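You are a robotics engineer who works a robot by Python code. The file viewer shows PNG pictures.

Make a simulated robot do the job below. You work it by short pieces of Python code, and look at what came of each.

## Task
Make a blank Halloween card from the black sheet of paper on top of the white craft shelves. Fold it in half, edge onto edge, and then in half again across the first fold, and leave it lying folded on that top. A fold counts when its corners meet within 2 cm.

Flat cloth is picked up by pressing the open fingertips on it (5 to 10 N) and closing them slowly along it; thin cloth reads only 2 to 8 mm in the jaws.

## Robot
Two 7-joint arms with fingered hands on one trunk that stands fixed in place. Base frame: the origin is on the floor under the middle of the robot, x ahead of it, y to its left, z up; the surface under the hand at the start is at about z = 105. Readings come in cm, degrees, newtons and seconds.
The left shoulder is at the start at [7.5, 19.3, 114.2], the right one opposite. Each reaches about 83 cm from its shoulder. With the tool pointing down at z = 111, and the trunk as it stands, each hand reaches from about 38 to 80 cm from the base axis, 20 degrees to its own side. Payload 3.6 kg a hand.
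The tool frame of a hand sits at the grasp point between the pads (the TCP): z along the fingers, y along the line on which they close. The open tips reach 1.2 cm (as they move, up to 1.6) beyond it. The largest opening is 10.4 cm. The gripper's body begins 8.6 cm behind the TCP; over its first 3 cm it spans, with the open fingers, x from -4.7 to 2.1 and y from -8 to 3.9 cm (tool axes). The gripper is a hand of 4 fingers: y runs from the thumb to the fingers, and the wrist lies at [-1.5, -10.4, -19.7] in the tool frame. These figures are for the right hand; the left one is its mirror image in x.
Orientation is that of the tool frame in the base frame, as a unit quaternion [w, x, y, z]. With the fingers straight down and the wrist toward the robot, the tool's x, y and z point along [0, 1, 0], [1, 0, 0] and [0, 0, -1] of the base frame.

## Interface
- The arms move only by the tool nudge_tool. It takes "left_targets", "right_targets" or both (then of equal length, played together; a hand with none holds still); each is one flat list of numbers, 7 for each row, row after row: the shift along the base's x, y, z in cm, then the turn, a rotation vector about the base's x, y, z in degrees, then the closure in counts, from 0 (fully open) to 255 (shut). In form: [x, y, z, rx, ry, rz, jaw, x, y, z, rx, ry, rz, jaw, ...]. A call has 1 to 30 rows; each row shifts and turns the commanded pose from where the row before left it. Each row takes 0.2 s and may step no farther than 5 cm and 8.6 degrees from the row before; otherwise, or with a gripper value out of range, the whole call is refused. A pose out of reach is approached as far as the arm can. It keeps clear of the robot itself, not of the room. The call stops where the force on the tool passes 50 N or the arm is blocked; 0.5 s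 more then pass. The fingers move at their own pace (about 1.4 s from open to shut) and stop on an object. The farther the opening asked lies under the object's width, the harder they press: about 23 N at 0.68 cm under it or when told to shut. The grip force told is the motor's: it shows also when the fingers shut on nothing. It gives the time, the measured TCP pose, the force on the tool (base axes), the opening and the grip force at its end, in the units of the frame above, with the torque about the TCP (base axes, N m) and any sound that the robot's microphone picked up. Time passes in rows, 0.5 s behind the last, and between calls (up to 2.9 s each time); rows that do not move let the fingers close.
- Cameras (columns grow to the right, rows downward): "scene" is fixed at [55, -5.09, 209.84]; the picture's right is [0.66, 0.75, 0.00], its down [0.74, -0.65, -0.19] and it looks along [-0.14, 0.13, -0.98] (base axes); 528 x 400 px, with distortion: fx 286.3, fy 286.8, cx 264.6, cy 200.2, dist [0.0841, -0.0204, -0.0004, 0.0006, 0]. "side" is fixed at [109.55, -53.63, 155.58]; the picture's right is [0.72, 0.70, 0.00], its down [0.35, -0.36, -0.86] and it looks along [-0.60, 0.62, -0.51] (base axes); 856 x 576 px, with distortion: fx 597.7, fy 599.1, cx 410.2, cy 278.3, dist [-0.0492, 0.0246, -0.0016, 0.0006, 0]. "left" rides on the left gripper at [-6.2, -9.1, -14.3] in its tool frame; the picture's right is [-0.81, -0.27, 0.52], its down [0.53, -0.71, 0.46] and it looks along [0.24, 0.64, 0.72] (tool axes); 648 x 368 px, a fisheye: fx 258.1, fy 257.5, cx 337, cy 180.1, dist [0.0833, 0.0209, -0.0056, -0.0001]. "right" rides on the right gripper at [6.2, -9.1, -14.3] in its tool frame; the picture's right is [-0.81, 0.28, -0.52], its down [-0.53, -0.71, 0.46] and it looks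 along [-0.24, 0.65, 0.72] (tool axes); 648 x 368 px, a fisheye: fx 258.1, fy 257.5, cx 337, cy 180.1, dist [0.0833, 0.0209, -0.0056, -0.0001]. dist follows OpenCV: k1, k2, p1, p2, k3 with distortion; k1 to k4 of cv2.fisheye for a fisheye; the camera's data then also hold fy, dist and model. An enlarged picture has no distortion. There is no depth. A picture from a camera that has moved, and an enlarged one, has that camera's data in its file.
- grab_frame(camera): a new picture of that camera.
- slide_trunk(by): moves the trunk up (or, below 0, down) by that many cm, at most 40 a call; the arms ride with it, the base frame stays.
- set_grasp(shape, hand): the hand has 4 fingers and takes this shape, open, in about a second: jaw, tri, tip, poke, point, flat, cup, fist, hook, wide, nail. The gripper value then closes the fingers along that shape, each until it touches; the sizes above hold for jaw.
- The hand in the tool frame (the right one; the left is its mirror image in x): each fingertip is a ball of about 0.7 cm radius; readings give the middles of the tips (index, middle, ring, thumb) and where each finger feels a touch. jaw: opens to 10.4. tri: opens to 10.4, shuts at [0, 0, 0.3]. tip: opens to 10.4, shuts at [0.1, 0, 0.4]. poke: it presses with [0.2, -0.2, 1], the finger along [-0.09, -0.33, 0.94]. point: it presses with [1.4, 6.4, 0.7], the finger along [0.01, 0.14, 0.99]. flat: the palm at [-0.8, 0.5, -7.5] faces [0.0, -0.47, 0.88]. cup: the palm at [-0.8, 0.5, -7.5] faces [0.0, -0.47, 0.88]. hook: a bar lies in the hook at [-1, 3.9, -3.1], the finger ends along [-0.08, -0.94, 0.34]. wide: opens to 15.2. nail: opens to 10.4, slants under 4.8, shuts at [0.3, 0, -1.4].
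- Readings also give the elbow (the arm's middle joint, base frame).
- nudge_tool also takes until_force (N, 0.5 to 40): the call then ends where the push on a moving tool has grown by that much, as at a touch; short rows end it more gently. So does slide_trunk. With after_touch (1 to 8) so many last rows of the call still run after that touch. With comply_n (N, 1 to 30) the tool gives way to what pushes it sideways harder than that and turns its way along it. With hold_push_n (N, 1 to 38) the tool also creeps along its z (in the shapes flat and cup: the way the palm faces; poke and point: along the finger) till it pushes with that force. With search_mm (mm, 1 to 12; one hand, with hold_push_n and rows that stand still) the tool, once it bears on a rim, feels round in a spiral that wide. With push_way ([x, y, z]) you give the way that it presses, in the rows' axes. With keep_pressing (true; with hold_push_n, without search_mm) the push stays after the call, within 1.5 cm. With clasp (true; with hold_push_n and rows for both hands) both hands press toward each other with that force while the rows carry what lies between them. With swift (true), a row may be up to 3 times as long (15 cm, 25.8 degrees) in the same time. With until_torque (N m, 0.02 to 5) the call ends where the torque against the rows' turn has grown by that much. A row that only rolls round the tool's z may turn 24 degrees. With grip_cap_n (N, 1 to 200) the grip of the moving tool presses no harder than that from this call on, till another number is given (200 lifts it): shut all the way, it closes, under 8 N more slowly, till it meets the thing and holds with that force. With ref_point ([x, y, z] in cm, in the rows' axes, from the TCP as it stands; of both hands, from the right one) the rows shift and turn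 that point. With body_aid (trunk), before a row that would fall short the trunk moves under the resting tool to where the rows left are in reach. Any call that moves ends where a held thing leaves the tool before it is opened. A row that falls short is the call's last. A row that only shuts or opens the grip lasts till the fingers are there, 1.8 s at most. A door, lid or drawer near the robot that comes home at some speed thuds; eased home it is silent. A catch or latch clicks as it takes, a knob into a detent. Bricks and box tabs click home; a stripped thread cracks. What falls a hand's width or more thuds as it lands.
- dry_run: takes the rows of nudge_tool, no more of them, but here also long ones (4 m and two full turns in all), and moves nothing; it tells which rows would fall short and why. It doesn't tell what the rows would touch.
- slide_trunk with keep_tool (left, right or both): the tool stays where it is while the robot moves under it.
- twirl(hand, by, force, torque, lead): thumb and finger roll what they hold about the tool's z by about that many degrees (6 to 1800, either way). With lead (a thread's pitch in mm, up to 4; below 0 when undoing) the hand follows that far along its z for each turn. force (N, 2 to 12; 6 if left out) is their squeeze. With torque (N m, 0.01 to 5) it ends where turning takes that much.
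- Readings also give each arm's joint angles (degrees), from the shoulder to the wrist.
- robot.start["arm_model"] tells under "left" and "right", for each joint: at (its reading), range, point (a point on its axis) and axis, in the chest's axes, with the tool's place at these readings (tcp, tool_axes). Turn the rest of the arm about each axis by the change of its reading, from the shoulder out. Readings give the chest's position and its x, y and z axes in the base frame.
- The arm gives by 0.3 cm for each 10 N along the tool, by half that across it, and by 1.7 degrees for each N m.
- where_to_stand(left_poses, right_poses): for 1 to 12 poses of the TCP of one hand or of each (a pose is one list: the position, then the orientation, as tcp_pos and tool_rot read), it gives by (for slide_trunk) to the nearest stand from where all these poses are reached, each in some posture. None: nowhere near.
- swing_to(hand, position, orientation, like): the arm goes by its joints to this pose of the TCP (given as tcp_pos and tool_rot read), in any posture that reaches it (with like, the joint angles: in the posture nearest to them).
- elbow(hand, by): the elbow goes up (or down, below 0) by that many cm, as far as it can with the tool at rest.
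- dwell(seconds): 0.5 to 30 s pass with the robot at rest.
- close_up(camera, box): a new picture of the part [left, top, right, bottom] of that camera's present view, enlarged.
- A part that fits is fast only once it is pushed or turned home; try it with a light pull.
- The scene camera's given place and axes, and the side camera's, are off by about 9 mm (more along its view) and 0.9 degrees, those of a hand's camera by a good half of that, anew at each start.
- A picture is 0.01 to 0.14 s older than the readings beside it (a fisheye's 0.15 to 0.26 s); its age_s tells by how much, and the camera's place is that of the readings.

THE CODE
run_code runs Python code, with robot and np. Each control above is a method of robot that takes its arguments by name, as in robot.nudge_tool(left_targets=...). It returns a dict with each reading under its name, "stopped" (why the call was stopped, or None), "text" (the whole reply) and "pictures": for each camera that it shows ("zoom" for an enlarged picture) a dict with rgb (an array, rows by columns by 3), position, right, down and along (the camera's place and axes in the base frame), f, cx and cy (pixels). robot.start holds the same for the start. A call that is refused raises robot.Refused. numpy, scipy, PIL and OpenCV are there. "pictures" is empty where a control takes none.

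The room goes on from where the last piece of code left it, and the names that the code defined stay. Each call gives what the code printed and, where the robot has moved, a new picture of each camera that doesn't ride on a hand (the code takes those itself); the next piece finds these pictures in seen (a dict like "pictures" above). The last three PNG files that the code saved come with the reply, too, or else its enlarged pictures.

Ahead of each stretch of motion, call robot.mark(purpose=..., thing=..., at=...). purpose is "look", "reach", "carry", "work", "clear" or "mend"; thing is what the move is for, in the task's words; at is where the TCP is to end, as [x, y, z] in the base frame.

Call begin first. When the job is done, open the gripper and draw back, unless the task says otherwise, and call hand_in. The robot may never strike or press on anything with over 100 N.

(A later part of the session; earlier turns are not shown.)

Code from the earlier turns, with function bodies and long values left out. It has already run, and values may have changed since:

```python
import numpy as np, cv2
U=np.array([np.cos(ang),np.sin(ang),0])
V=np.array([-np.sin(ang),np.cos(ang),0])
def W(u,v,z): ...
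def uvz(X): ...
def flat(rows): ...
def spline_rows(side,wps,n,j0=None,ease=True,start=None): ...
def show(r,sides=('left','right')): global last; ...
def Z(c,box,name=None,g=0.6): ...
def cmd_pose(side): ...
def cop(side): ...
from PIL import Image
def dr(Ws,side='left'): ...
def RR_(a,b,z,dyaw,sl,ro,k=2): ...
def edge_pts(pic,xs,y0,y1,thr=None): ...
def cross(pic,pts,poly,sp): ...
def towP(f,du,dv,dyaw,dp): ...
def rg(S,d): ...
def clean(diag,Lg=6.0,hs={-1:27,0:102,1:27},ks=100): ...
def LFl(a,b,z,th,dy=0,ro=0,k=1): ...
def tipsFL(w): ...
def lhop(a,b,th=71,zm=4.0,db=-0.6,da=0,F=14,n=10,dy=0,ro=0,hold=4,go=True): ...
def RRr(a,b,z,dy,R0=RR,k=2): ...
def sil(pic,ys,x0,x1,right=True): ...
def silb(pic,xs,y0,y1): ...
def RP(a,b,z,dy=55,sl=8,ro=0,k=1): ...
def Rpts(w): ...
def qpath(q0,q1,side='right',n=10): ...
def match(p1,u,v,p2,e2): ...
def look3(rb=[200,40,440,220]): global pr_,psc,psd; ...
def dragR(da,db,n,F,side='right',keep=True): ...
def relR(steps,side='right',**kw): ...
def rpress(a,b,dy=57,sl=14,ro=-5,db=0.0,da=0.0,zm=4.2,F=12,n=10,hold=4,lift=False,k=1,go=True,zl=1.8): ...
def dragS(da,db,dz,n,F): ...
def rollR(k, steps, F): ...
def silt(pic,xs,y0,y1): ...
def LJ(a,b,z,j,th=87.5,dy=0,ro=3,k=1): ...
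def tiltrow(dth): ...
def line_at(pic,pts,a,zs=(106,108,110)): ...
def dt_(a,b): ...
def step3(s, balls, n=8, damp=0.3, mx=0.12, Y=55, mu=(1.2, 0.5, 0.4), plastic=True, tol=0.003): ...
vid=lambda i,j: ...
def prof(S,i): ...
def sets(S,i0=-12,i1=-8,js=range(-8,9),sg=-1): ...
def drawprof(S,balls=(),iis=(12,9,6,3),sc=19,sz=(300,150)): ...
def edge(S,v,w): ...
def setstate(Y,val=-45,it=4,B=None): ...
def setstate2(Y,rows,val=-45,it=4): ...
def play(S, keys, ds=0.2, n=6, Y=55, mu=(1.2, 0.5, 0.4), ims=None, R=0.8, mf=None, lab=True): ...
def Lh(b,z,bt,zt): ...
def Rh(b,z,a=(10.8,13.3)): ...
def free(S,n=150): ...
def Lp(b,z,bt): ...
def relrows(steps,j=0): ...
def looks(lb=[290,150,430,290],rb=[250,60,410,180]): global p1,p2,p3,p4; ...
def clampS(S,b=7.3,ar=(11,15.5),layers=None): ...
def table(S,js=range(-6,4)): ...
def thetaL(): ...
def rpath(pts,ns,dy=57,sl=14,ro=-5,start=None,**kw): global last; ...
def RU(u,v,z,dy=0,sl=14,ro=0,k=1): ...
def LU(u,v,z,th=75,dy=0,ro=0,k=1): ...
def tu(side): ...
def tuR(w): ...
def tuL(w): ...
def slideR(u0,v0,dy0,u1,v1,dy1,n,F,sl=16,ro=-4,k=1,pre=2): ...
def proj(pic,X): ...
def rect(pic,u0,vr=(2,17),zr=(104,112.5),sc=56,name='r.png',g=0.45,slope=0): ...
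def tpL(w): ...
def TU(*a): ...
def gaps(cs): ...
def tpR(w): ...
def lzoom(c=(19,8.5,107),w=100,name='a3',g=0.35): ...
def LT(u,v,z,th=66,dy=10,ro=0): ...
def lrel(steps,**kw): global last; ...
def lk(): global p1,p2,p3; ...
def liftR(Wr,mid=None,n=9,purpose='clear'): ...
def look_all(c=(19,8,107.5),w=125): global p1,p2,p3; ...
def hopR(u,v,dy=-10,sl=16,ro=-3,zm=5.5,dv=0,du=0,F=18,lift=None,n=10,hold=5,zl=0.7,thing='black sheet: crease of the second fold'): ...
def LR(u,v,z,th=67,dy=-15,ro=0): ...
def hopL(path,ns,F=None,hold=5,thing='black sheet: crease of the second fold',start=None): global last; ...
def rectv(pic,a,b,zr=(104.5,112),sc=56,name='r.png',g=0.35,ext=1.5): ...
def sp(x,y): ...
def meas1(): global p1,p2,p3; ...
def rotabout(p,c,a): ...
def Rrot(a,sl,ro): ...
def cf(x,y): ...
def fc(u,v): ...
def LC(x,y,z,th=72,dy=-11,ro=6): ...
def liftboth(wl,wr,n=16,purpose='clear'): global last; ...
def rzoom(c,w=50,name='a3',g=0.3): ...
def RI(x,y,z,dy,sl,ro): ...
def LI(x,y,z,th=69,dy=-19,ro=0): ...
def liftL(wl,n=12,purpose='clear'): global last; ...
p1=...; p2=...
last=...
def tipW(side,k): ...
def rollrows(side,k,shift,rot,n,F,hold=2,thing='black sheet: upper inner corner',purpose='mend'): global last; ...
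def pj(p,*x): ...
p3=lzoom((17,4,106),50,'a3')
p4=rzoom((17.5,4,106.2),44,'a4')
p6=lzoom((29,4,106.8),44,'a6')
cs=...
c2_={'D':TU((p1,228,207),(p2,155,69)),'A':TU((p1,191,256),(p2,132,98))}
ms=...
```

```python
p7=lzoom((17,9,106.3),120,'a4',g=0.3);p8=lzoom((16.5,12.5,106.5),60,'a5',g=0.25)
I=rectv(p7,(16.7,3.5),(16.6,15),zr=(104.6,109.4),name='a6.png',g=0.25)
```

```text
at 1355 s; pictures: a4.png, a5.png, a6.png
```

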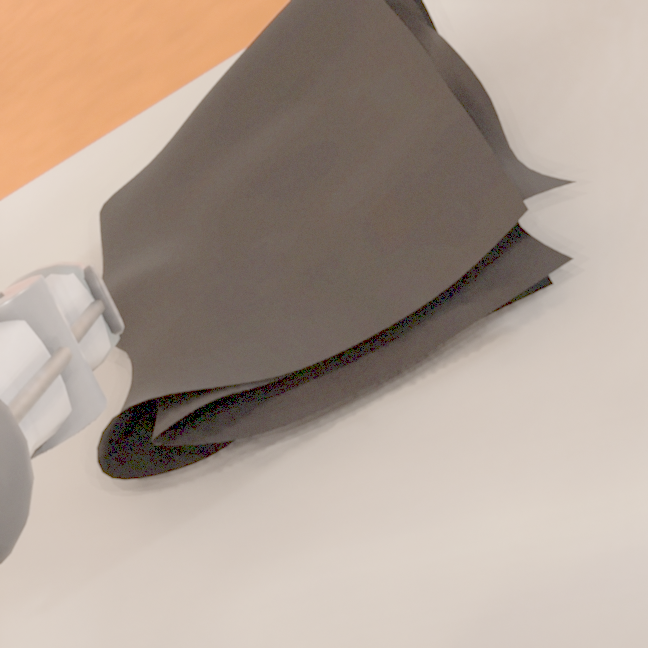

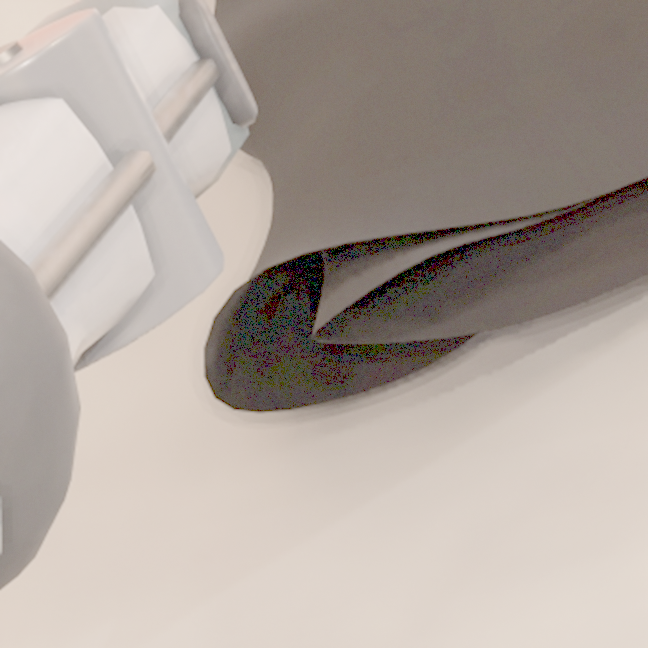

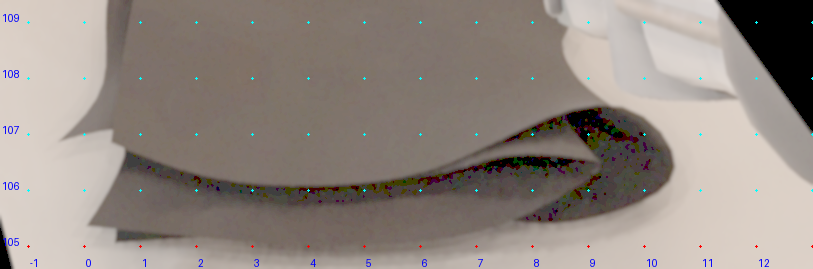

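```python
for dy,sl,ro in [(0,19,-5),(8,19,-5)]:
    w=RU(21.3,5.3,0.8,dy,sl,ro,0);print(dy,sl,ro,tuR(w),tpR(w));print('  ',dr([RU(21.6,4.8,4,dy,sl,ro,0),w],'right'))
for th,dy,ro in [(80,-20,-8),(84,-22,-12),(86,-25,-14),(84,-15,-14)]:
    w=LU(17.3,5.0,0.8,th,dy,ro,0);print(th,dy,ro,tuL(w),tpL(w));print('  ',dr([LU(16.8,5.5,4,th,dy,ro,0),w,LU(18.3,5.0,0.8,th,dy,ro,0)]))
```

```text
0 19 -5 [[21.3, 5.3, 105.8], [23.7, 6.4, 105.5], [25.8, 5.6, 106.1], [18.6, 0.9, 107.2]] {'wrist': [23.5, -17.1, 119.9], 'cam': [16.2, -15.2, 114.2], 'thenar': [19.7, -10.4, 109.8]}
   every row is in reach
8 19 -5 [[21.3, 5.3, 105.8], [23.5, 6.7, 105.5], [25.7, 6.2, 106.1], [19.2, 0.6, 107.2]] {'wrist': [26.6, -16.6, 119.9], 'cam': [19.1, -15.7, 114.2], 'thenar': [21.9, -10.5, 109.8]}
   every row is in reach
80 -20 -8 [[17.3, 5.0, 105.8], [19.1, 6.8, 105.6], [18.9, 9.0, 106.3], [12.3, 3.6, 107.1]] {'wrist': [-3.1, 13.3, 120.6], 'cam': [-3.6, 6.1, 114.4], 'body': [13.1, 12.0, 111.9], 'thenar': [2.0, 8.1, 110.1]}
   every row is in reach
84 -22 -12 [[17.3, 5.0, 105.8], [19.2, 6.8, 105.7], [19.1, 9.0, 106.5], [12.4, 3.5, 107.3]] {'wrist': [-1.8, 12.2, 122.7], 'cam': [-2.9, 5.7, 116.0], 'body': [13.7, 11.5, 112.8], 'thenar': [2.4, 8.0, 111.5]}
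   every row is in reach
86 -25 -14 [[17.3, 5.0, 105.8], [19.2, 6.7, 105.7], [19.3, 8.8, 106.6], [12.4, 3.7, 107.5]] {'wrist': [-0.7, 12.2, 123.9], 'cam': [-2.4, 6.0, 116.9], 'body': [14.3, 11.3, 113.2], 'thenar': [2.8, 8.3, 112.3]}
   every row is in reach
84 -15 -14 [[17.3, 5.0, 105.8], [18.9, 7.0, 105.8], [18.6, 9.1, 106.7], [12.5, 2.9, 107.1]] {'wrist': [-2.9, 9.3, 122.4], 'cam': [-3.1, 2.9, 115.4], 'body': [12.8, 10.8, 112.9], 'thenar': [2.0, 6.0, 111.1]}
   every row is in reach
at 1355 s; pictures: scene, side
```

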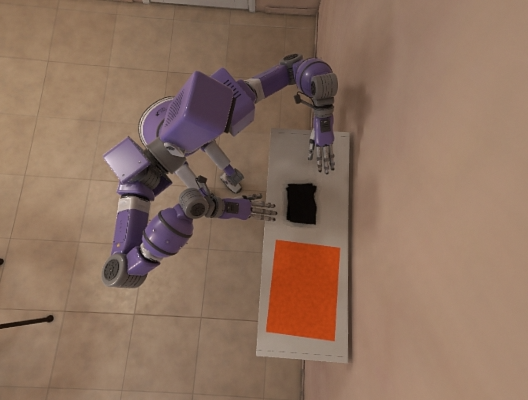

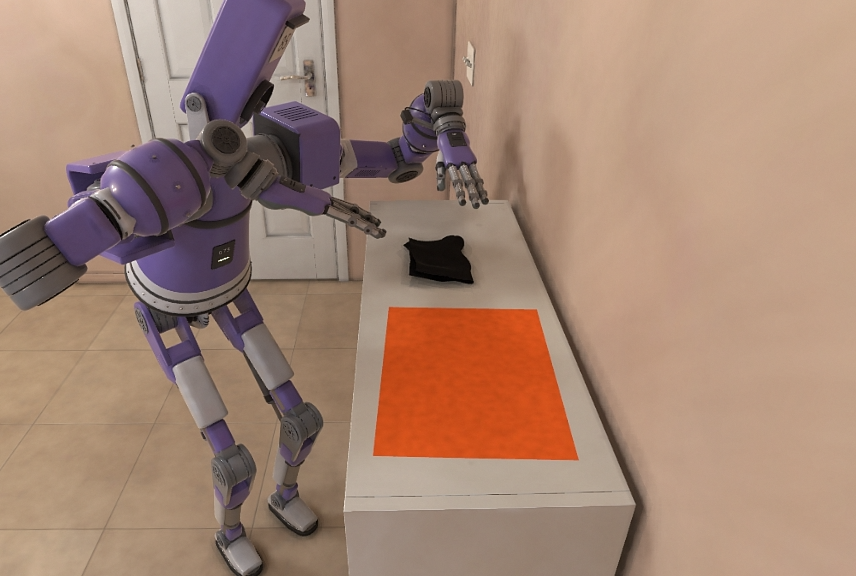

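```python
for dy,sl,ro in [(5,18,-13),(5,16,-12),(5,20,-16)]:
    w=RU(21.3,5.3,0.8,dy,sl,ro,0);print(dy,sl,ro,tuR(w),tpR(w));print('  ',dr([RU(21.6,4.8,4,dy,sl,ro,0),w],'right'))
for th,dy,ro in [(84,-12,5),(86,-8,6),(82,-15,4)]:
    w=LU(17.3,5.0,0.8,th,dy,ro,1);print(th,dy,ro,tuL(w),tpL(w));print('  ',dr([LU(16.8,5.5,4,th,dy,ro,1),w,LU(18.3,5.0,0.8,th,dy,ro,1)]))
```

```text
5 18 -13 [[21.3, 5.3, 105.8], [23.5, 6.7, 105.9], [25.6, 6.2, 106.7], [19.0, 0.6, 106.8]] {'wrist': [24.6, -17.1, 119.8], 'cam': [17.9, -15.9, 113.1], 'thenar': [21.2, -10.6, 109.3]}
   every row is in reach
5 16 -12 [[21.3, 5.3, 105.8], [23.5, 6.7, 105.9], [25.7, 6.1, 106.7], [19.0, 0.6, 106.7]] {'wrist': [24.8, -17.5, 118.9], 'cam': [18.0, -16.1, 112.5], 'thenar': [21.2, -10.7, 108.8]}
   every row is in reach
5 20 -16 [[21.3, 5.3, 105.8], [23.5, 6.7, 105.9], [25.6, 6.3, 106.9], [19.0, 0.6, 106.8]] {'wrist': [24.3, -16.6, 120.6], 'cam': [17.9, -15.8, 113.6], 'thenar': [21.3, -10.5, 109.8]}
   every row is in reach
84 -12 5 [[15.8, 3.0, 106.5], [17.3, 5.0, 105.8], [16.8, 7.3, 106.0], [11.1, 1.3, 108.4]] {'wrist': [-4.8, 11.4, 120.8], 'cam': [-4.6, 3.1, 116.3], 'body': [10.9, 10.5, 111.3], 'thenar': [0.4, 4.9, 111.2]}
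   every row is in reach
86 -8 6 [[15.9, 3.0, 106.5], [17.3, 5.0, 105.8], [16.7, 7.2, 106.0], [11.5, 0.9, 108.7]] {'wrist': [-4.6, 10.2, 121.6], 'cam': [-4.0, 1.8, 117.2], 'body': [10.7, 10.2, 111.5], 'thenar': [0.7, 3.8, 111.9]}
   every row is in reach
82 -15 4 [[15.7, 3.1, 106.4], [17.3, 5.0, 105.8], [16.9, 7.3, 106.0], [10.8, 1.5, 108.1]] {'wrist': [-5.1, 12.4, 120.0], 'cam': [-5.1, 4.1, 115.4], 'body': [10.9, 10.8, 111.1], 'thenar': [0.2, 5.7, 110.6]}
   every row is in reach
at 1355 s; pictures: scene, side
```

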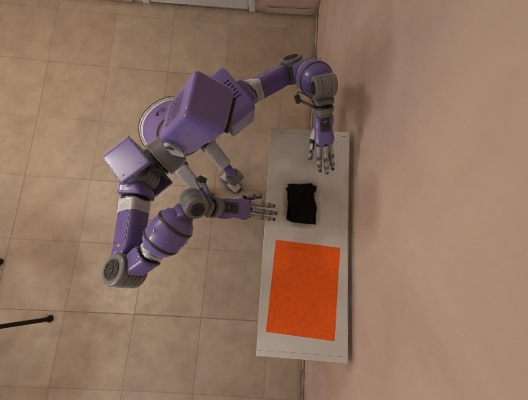

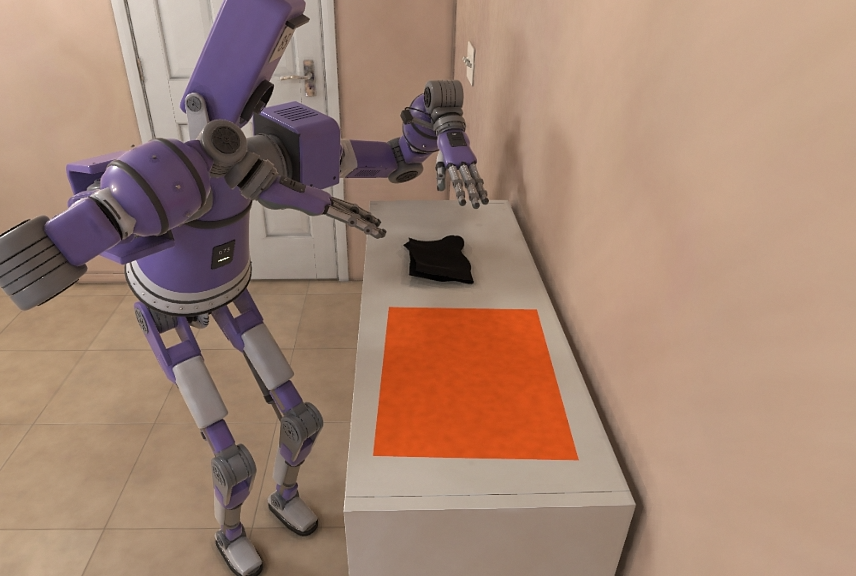

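```python
PR=(5,19,-15);PL=(85,-10,7)
WR=[RU(22.2,4.0,5.0,*PR,0),RU(21.3,5.3,2.9,*PR,0),RU(21.3,5.3,0.9,*PR,0)]
WL=[LU(14.8,10,5.5,83,0,7,1),LU(16.2,5.2,4.0,*PL,1)]
rr=spline_rows('right',WR,13,j0=0,start=cmd_pose('right'));rl=spline_rows('left',WL,13,j0=0,start=cmd_pose('left'))
t=robot.dry_run(left_targets=flat(rl),right_targets=flat(rr))['text'][:200].split('\n')[0];print(t)
if t.startswith('every'):
    robot.mark(purpose='mend',thing='black sheet: top corner',at=WR[-1][0].round(1).tolist())
    r=robot.nudge_tool(left_targets=flat(rl),right_targets=flat(rr));last={**last,**r};print(r['stopped'],r['right_contact_force'],r['left_contact_force'])
    r=robot.nudge_tool(right_targets=[0]*7*5,hold_push_n=15,push_way=[0,0,-1],keep_pressing=True);show(r,('right',));print('cop',uvz(cop('right')),tu('left'))
    meas1();p3=rzoom((17.5,4,106),70,'a3')
```

```text
every row is in reach
None [0.0, 0.5, 0.6] [-0.1, -0.3, 0.7]
t 1359.4 stopped None
right tcp uvz [ 24.98  -3.01 101.4 ] F [-1.0, -1.7, 8.1] T [0.83, -0.31, 0.01] gap 0.0 grip 0.0 q [123.1, 29.6, -83.4, 131.8, 54.3, -69.9, 46.3] elbow [ 46.2  -35.91 116.13]
   tips [[21.31, 5.91, 105.72], [23.18, 7.14, 105.99], [25.69, 6.47, 106.21], [19.04, 0.74, 105.91]]
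  | left_mean force: [0.16, -0.07, -0.29]
  | right_mean force: [-0.18, -0.71, 6.21]
  | right_still pressing with: 15
  | right joints allow a turn about the tool's z of: [120.0, -210.0]
  | chest position: [5.67, -0.02, 115.34]
cop [ 21.03   6.25 105.05] [[14.8, 3.1, 109.9], [16.2, 5.2, 109.3], [15.8, 7.7, 109.3], [10.2, 1.4, 112.0]]
at 1359 s; pictures: scene, side, a1.png, a2.png, a3.png
```

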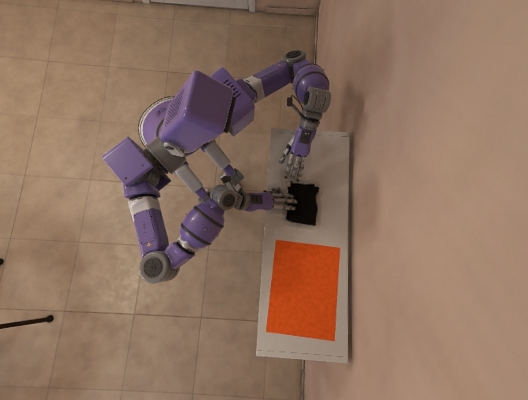

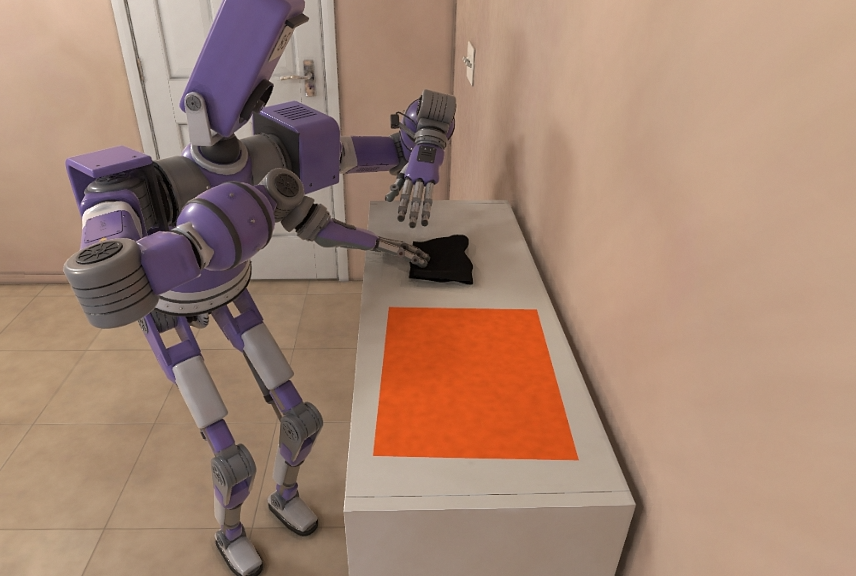

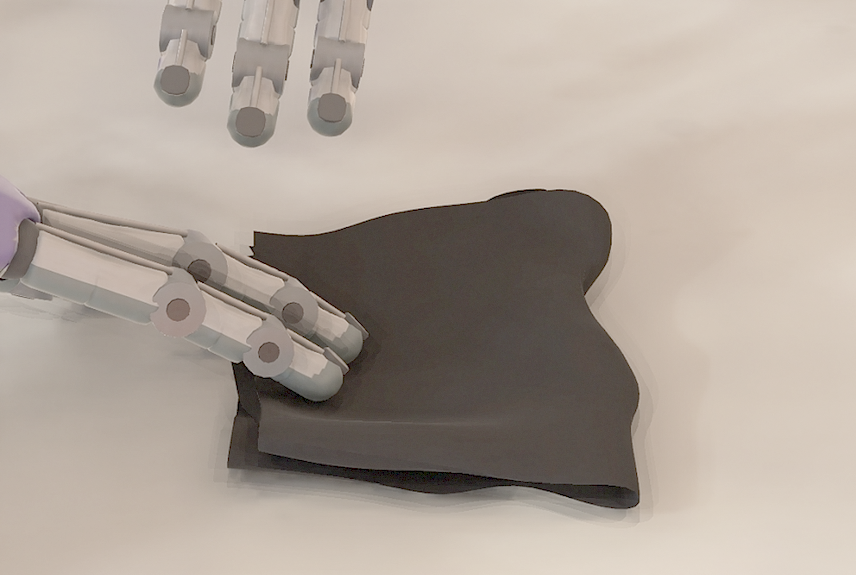

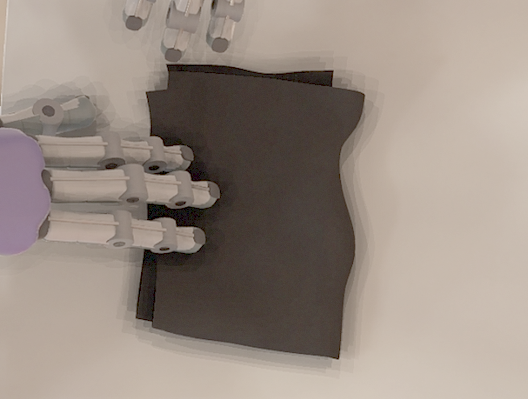

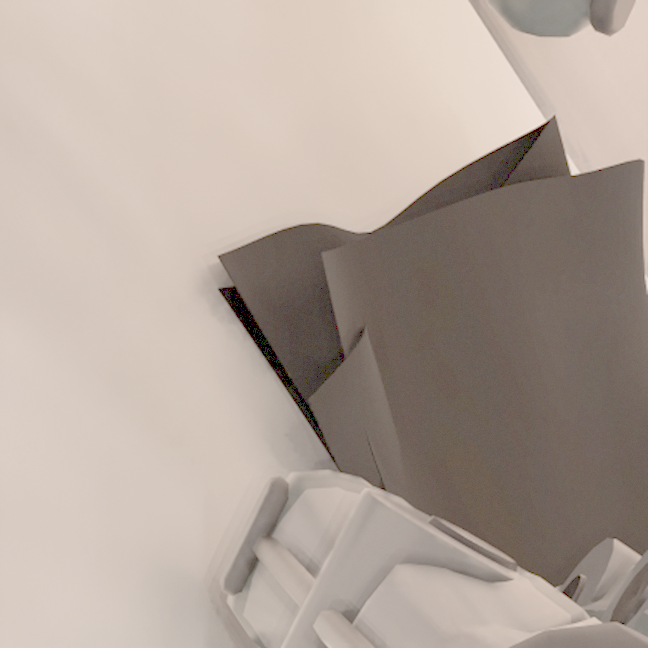

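```python
cs={'D':TU((p1,254,232),(p2,167,74),(p3,322,252)),'A':TU((p2,146,92),(p3,308,400)),'B':TU((p2,166,65),(p3,218,256))}
print(cs,gaps(cs))
p4=Z('scene',[284,177,304,192],'a4',g=0.35);p5=lzoom((18,5,105.5),70,'a5');p6=rzoom((18,4,105.7),36,'a6')
print(tu('right'),last['right_contact_force'])
```

```text
{'D': (array([ 16.9 ,   5.02, 106.17]), array([0.04, 0.08, 0.1 ])), 'A': (array([ 17.81,   3.93, 105.63]), array([0.03, 0.03])), 'B': (array([ 16.25,   4.99, 105.39]), array([0.04, 0.04]))} {'DA': 1.52, 'DB': 1.02, 'AB': 1.9}
[[21.3, 5.9, 105.7], [23.2, 7.1, 106.0], [25.7, 6.5, 106.2], [19.0, 0.7, 105.9]] [-1.0, -1.7, 8.1]
at 1359 s; pictures: a4.png, a5.png, a6.png
```

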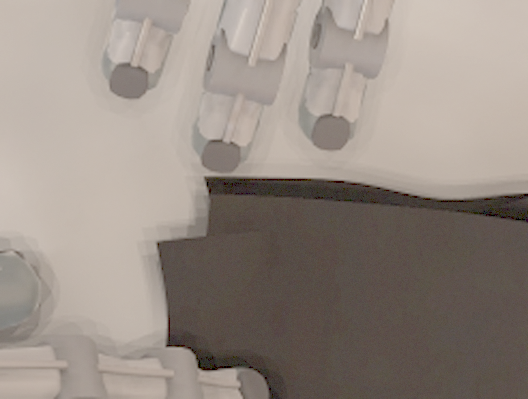

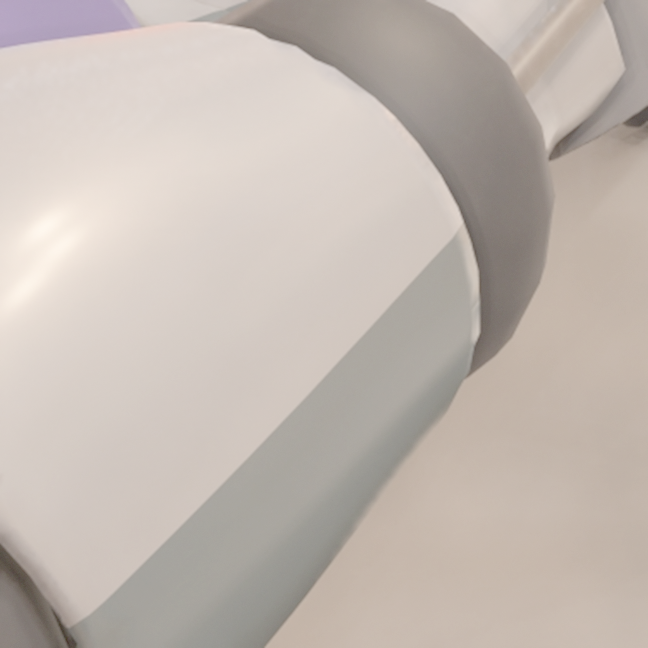

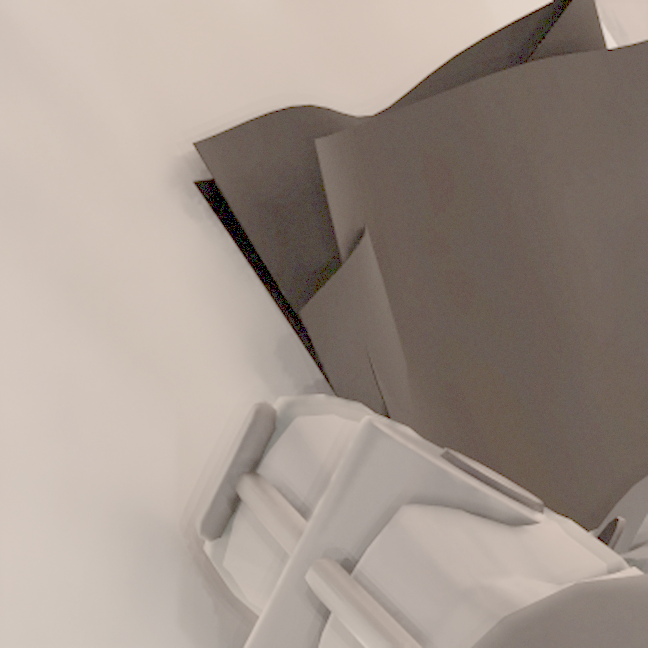

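```python
ok=hopL([LU(17.1,5.6,2.2,*PL,1),LU(17.15,5.65,0.75,*PL,1)],[3,4],F=11,hold=6,thing='black sheet: top corner')
print(tu('left'),tu('right'),last['right_contact_force'])
p1=Z('side',[385,205,495,295],'a1',g=0.45);p4=Z('scene',[284,177,308,195],'a4',g=0.35);p6=rzoom((18,5,105.7),50,'a6')
```

```text
None [-0.5, 0.7, 1.0] [[15.8, 3.7, 106.6], [17.1, 5.7, 105.9], [16.7, 8.0, 106.0], [11.2, 1.9, 108.7]]
t 1363.0 stopped None
left tcp uvz [  6.74   6.12 102.17] F [-1.4, 1.4, 7.2] T [-0.55, -0.6, 0.09] gap 0.0 grip 0.1 q [20.3, 69.8, 35.5, 131.4, 108.9, -80.1, -13.0] elbow [-29.38   5.34 104.97]
   tips [[15.69, 3.67, 106.07], [17.21, 5.67, 105.66], [16.77, 8.06, 105.57], [11.04, 1.87, 108.01]]
  | left_mean force: [-1.31, 1.89, 4.88]
  | left_still pressing with: 11
  | right_mean force: [2.3, 2.17, 16.11]
  | right_still pressing with: 15
  | left joints allow a turn about the tool's z of: [180.0, -30.0]
  | chest position: [5.62, 0.06, 115.3]
cop [ 17.25   6.19 105.05]
[[15.7, 3.7, 106.1], [17.2, 5.7, 105.7], [16.8, 8.1, 105.6], [11.0, 1.9, 108.0]] [[21.3, 5.6, 105.7], [23.5, 6.9, 106.0], [25.6, 6.5, 106.8], [19.0, 0.8, 106.4]] [3.2, 2.5, 16.2]
at 1363 s; pictures: scene, side, a1.png, a4.png, a6.png
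```

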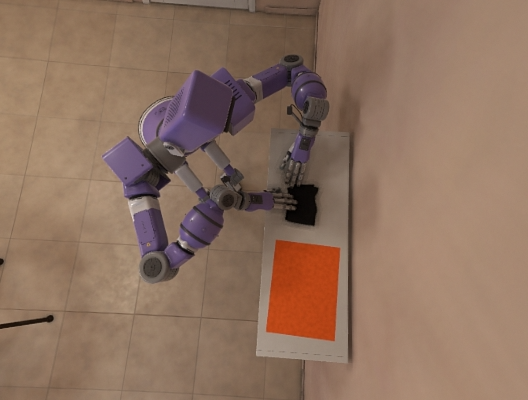

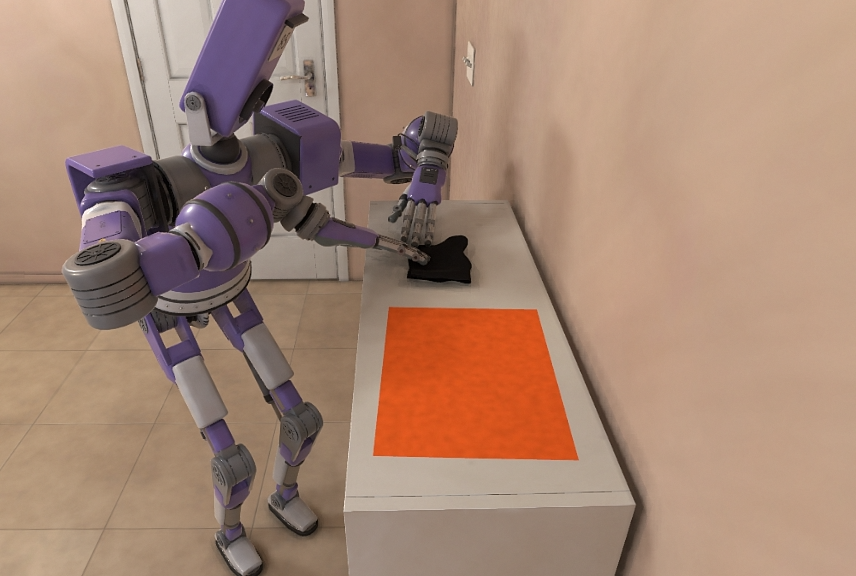

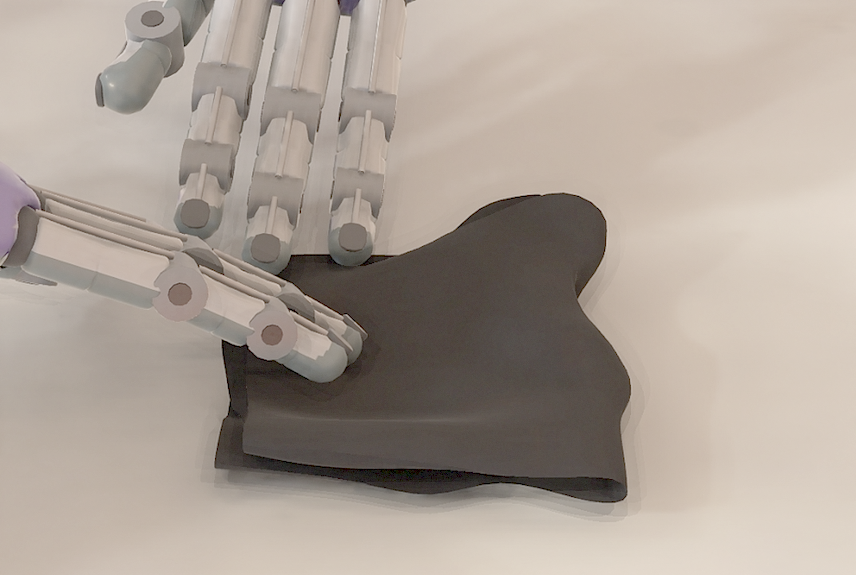

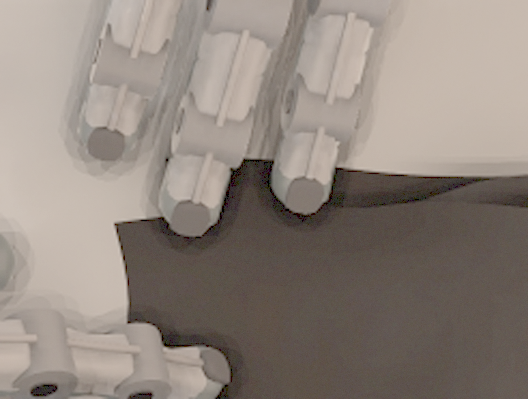

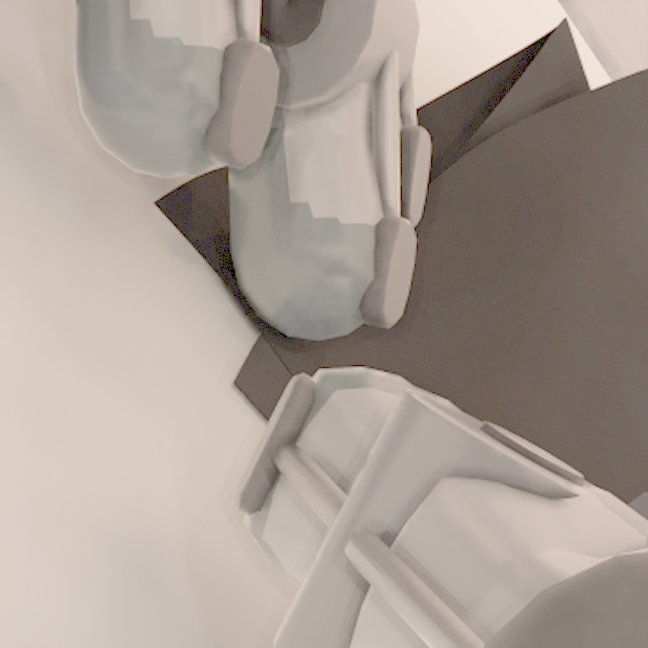

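```python
p5=Z('side',[410,236,440,256],'a5',g=0.28)
from PIL import ImageDraw
I=Image.open('a5.png').convert('RGB');d=ImageDraw.Draw(I)
for u in [16,16.5,17,17.5,18]:
    for v in [5,6,7,8,9]:
        q=proj(p5,W(u,v,105.12)[None])[0];d.ellipse([q[0]-2,q[1]-2,q[0]+2,q[1]+2],fill='red' if u==17 else 'cyan')
I.save('a6.png')
p4=Z('scene',[288,180,300,189],'a4',g=0.25)
I=Image.open('a4.png').convert('RGB');d=ImageDraw.Draw(I)
for u in [16,16.5,17,17.5,18]:
    for v in [4,5,6,7,8,9]:
        q=proj(p4,W(u,v,105.12)[None])[0];d.ellipse([q[0]-1.5,q[1]-1.5,q[0]+1.5,q[1]+1.5],fill='red' if u==17 else 'cyan')
I.save('a4.png')
```

```text
at 1363 s; pictures: a5.png, a6.png, a4.png
```

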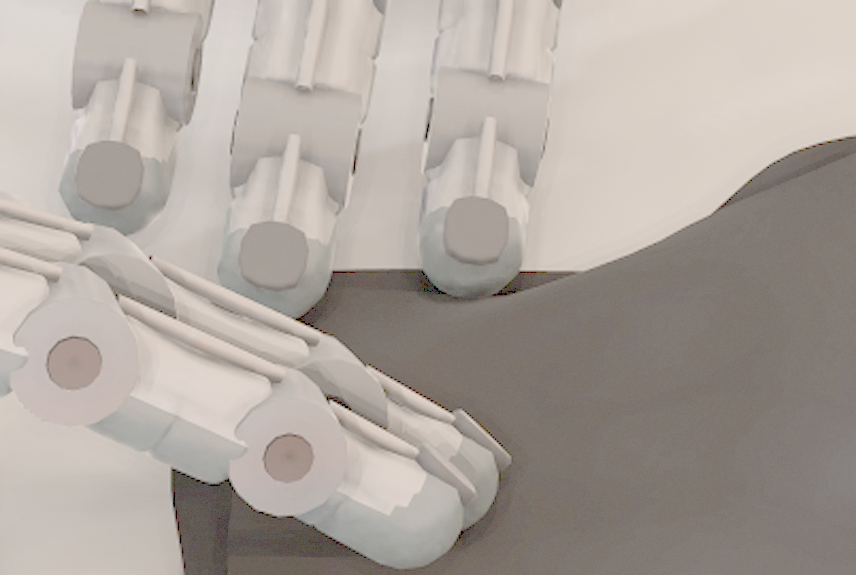

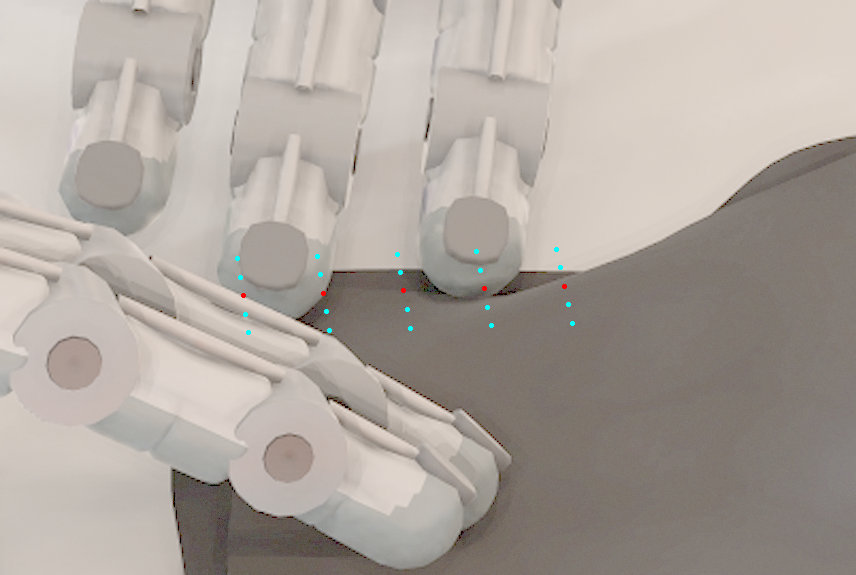

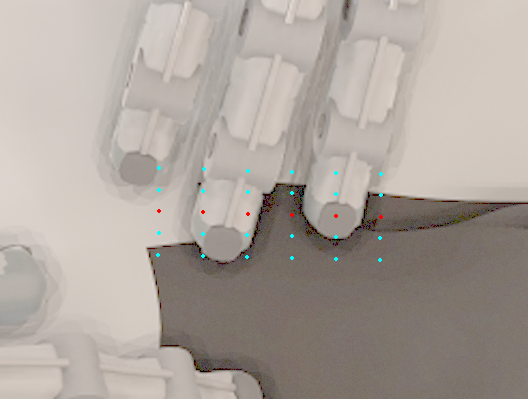

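```python
PL=(85,-10,0)
ok=hopL([LU(17.2,5.65,1.25,85,-10,4,1),LU(17.6,5.7,1.15,*PL,1),LU(17.65,5.7,0.72,*PL,1)],[2,2,2],F=11,hold=6,thing='black sheet: top corner')
print(tu('left'),tu('right'),last['right_contact_force'])
p5=Z('side',[410,236,440,256],'a5',g=0.28);p4=Z('scene',[284,177,308,195],'a4',g=0.3);p6=rzoom((18,5,105.7),50,'a6')
```

```text
None [-0.3, 0.4, -0.1] [[16.4, 3.5, 106.3], [17.7, 5.7, 105.8], [17.1, 7.9, 106.2], [11.8, 1.5, 108.3]]
t 1366.6 stopped None
left tcp uvz [  7.19   6.48 102.52] F [-3.6, 4.3, 11.0] T [-0.85, -0.82, 0.0] gap 0.0 grip 0.1 q [21.2, 72.9, 35.1, 134.5, 104.6, -78.9, -11.4] elbow [-28.92   5.9  106.75]
   tips [[16.25, 3.65, 105.87], [17.84, 5.6, 105.68], [17.2, 8.0, 105.79], [11.66, 1.59, 107.7]]
  | left_mean force: [-1.65, 2.04, 6.05]
  | left_still pressing with: 11
  | right_mean force: [1.68, 2.06, 15.2]
  | right_still pressing with: 15
  | left joints allow a turn about the tool's z of: [180.0, -20.0]
  | chest position: [5.66, 0.04, 115.35]
cop [ 16.63   6.03 105.05]
[[16.3, 3.6, 105.9], [17.8, 5.6, 105.7], [17.2, 8.0, 105.8], [11.7, 1.6, 107.7]] [[21.3, 5.5, 105.7], [23.4, 6.9, 106.1], [25.6, 6.4, 106.8], [19.0, 0.7, 106.4]] [2.3, 0.9, 15.1]
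at 1367 s; pictures: scene, side, a5.png, a4.png, a6.png
```

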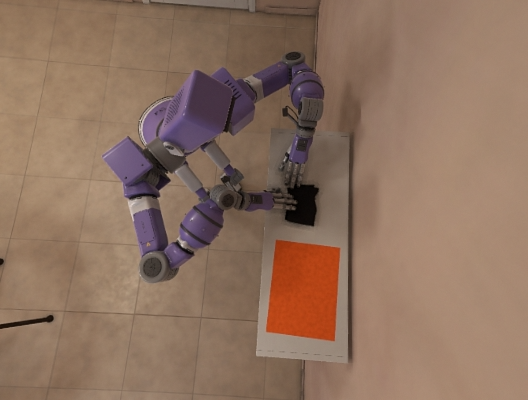

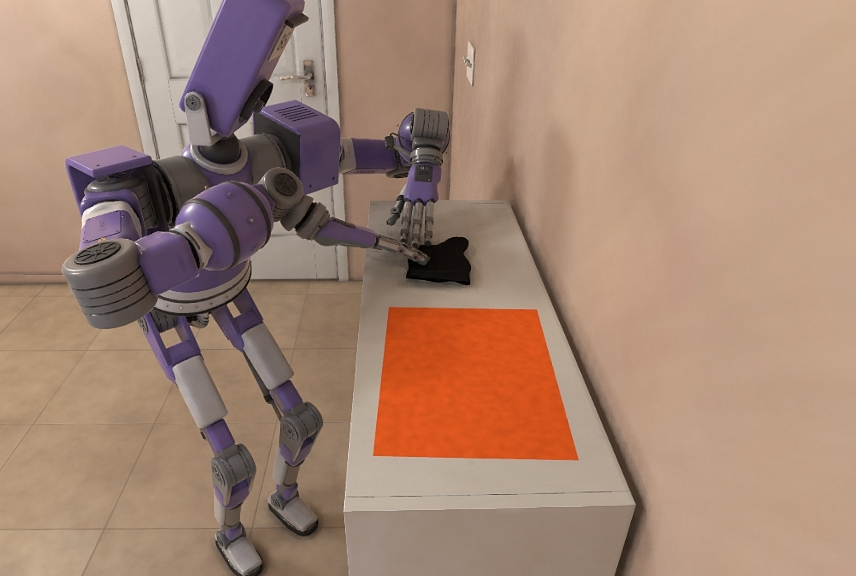

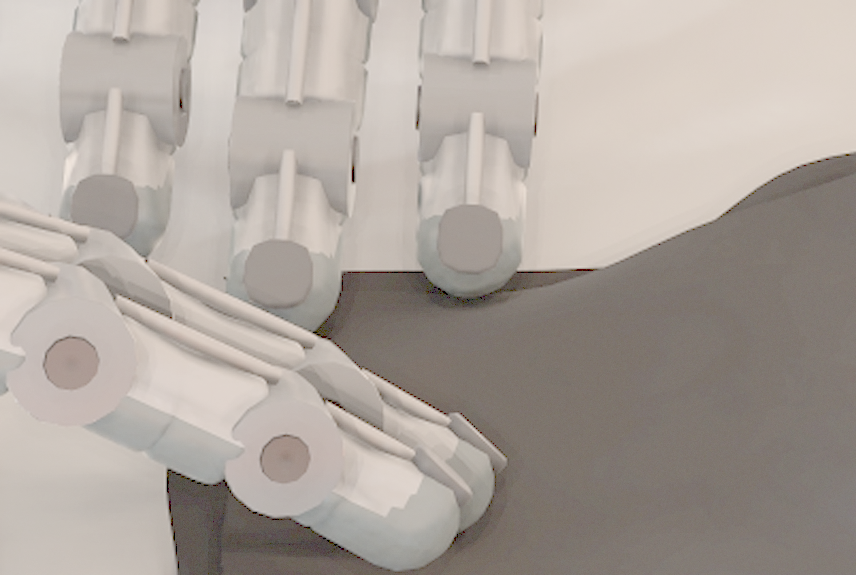

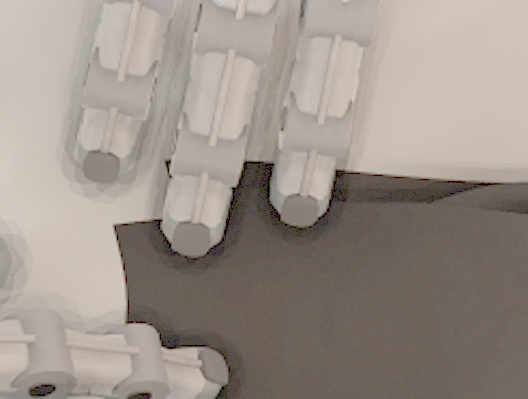

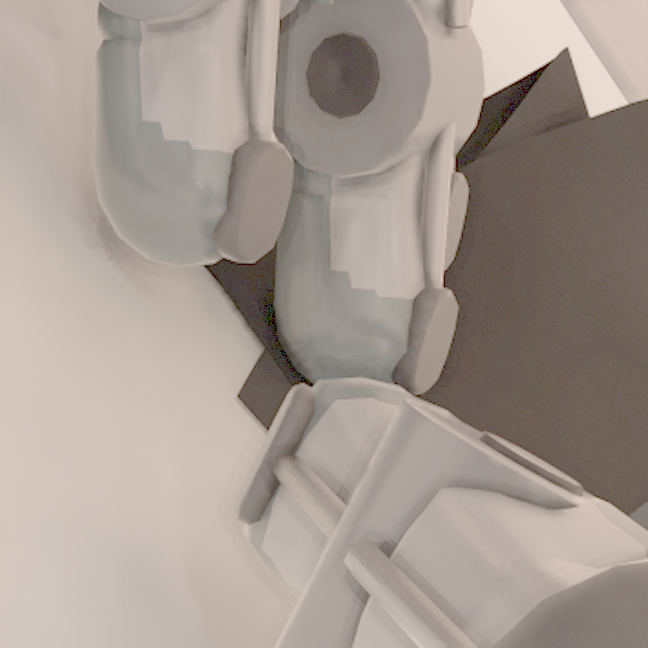

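```python
r=rollrows('left',1,U*0.6,np.zeros(3),4,11,hold=2,thing='black sheet: top corner')
print(tu('left'),tu('right'),last['right_contact_force'])
p5=Z('side',[410,236,440,256],'a5',g=0.28);p4=Z('scene',[284,177,308,195],'a4',g=0.3);p6=rzoom((18,5,105.7),50,'a6')
```

```text
t 1368.4 stopped None
left tcp uvz [  7.73   6.26 102.73] F [-5.0, 4.6, 12.2] T [-1.02, -0.98, -0.05] gap 0.0 grip 0.1 q [21.8, 73.8, 33.9, 134.3, 104.6, -77.0, -11.4] elbow [-28.68   6.07 106.89]
   tips [[16.75, 3.43, 106.2], [18.09, 5.41, 105.66], [17.66, 7.87, 106.28], [12.13, 1.37, 107.97]]
  | left_mean force: [-5.11, 4.53, 12.68]
  | left_still pressing with: 11
  | right_mean force: [1.87, -0.13, 14.47]
  | right_still pressing with: 15
  | left joints allow a turn about the tool's z of: [180.0, -20.0]
  | chest position: [5.61, 0.03, 115.35]
cop [ 18.01   5.56 105.05]
[[16.7, 3.4, 106.2], [18.1, 5.4, 105.7], [17.7, 7.9, 106.3], [12.1, 1.4, 108.0]] [[21.5, 5.5, 105.7], [23.4, 6.9, 106.2], [25.6, 6.4, 106.9], [19.0, 0.7, 106.5]] [2.2, -0.4, 14.6]
at 1368 s; pictures: scene, side, a5.png, a4.png, a6.png
```

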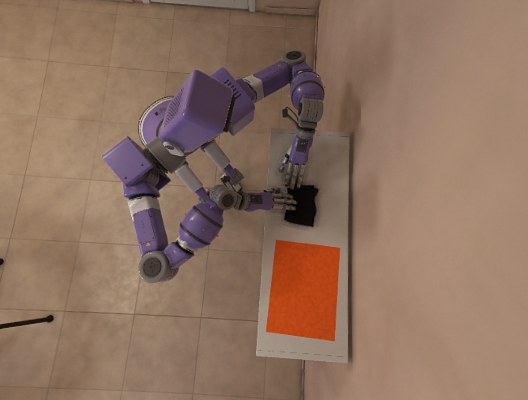

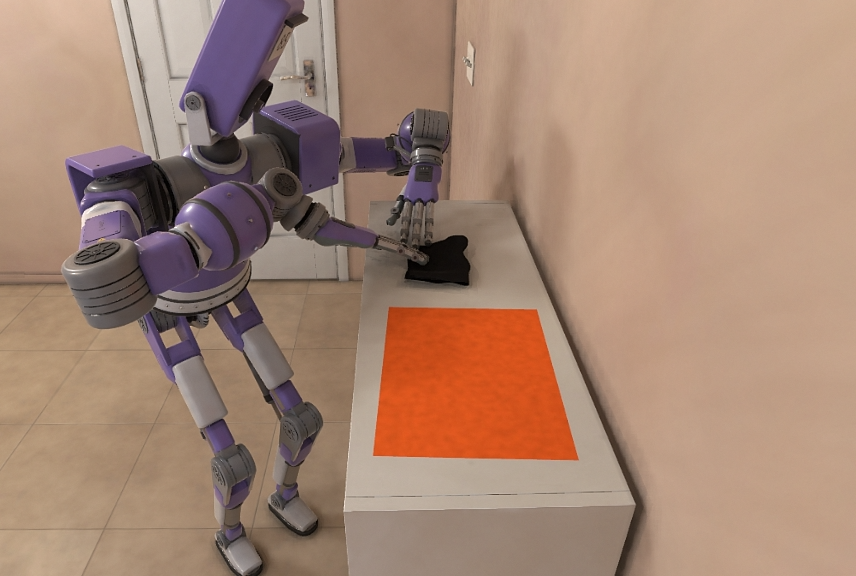

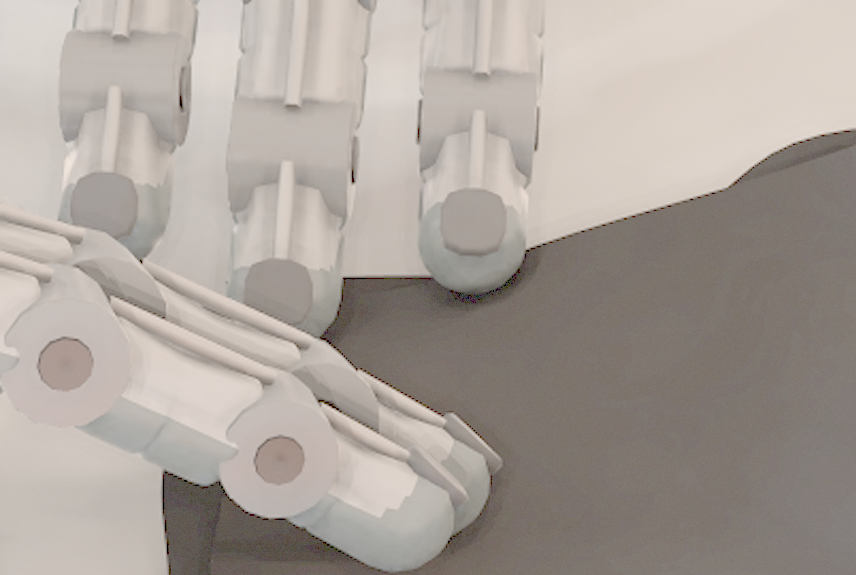

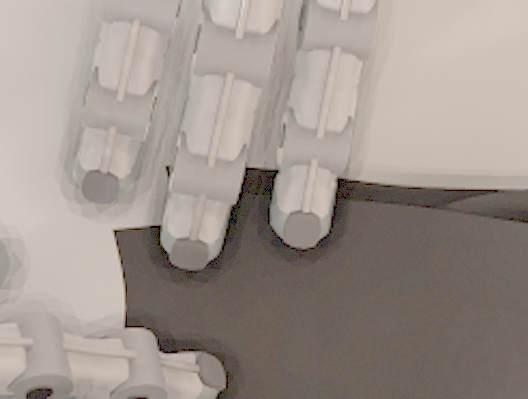

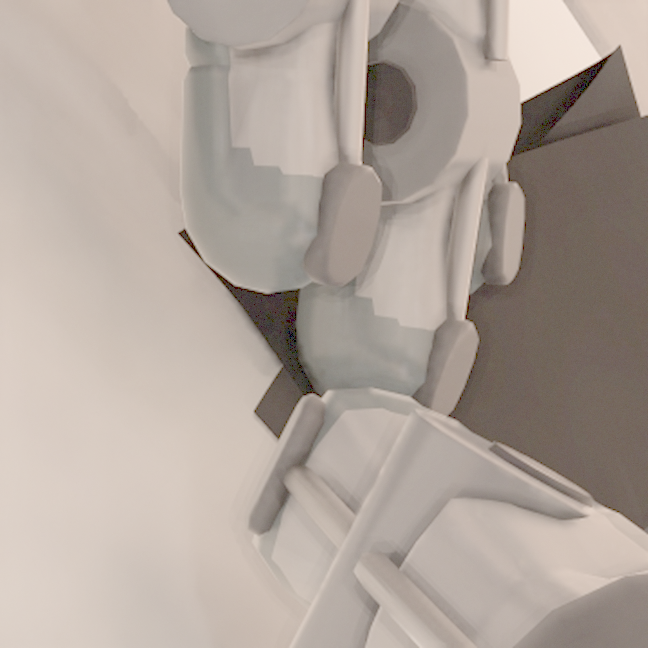

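```python
r=robot.nudge_tool(left_targets=[0]*7*3,hold_push_n=16,push_way=[0,0,-1],keep_pressing=True)
r=rollrows('left',1,U*0.6+V*0.1,np.zeros(3),4,16,hold=2,thing='black sheet: top corner')
print(tu('left'),tu('right'),last['right_contact_force'])
p5=Z('side',[410,236,440,256],'a5',g=0.28);p4=Z('scene',[284,177,308,195],'a4',g=0.3);p6=rzoom((18,5,105.7),50,'a6')
```

```text
t 1371.0 stopped None
left tcp uvz [  8.37   6.35 102.4 ] F [-6.6, 5.5, 16.6] T [-1.29, -1.3, -0.1] gap 0.0 grip 0.0 q [21.8, 74.2, 32.2, 134.2, 103.9, -74.8, -11.7] elbow [-29.     5.86 107.23]
   tips [[17.33, 3.52, 106.02], [18.8, 5.63, 105.65], [18.44, 7.88, 106.19], [12.69, 1.46, 107.71]]
  | left_mean force: [-7.61, 6.98, 15.31]
  | left_still pressing with: 16
  | right_mean force: [3.39, -3.46, 14.78]
  | right_still pressing with: 15
  | left joints allow a turn about the tool's z of: [190.0, -20.0]
  | chest position: [5.54, -0.13, 115.42]
cop [ 18.03   5.88 105.05]
[[17.3, 3.5, 106.0], [18.8, 5.6, 105.6], [18.4, 7.9, 106.2], [12.7, 1.5, 107.7]] [[21.6, 5.5, 105.7], [23.6, 6.8, 106.1], [25.8, 6.3, 106.8], [19.1, 0.7, 106.5]] [3.4, -2.7, 14.7]
at 1371 s; pictures: scene, side, a5.png, a4.png, a6.png
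```

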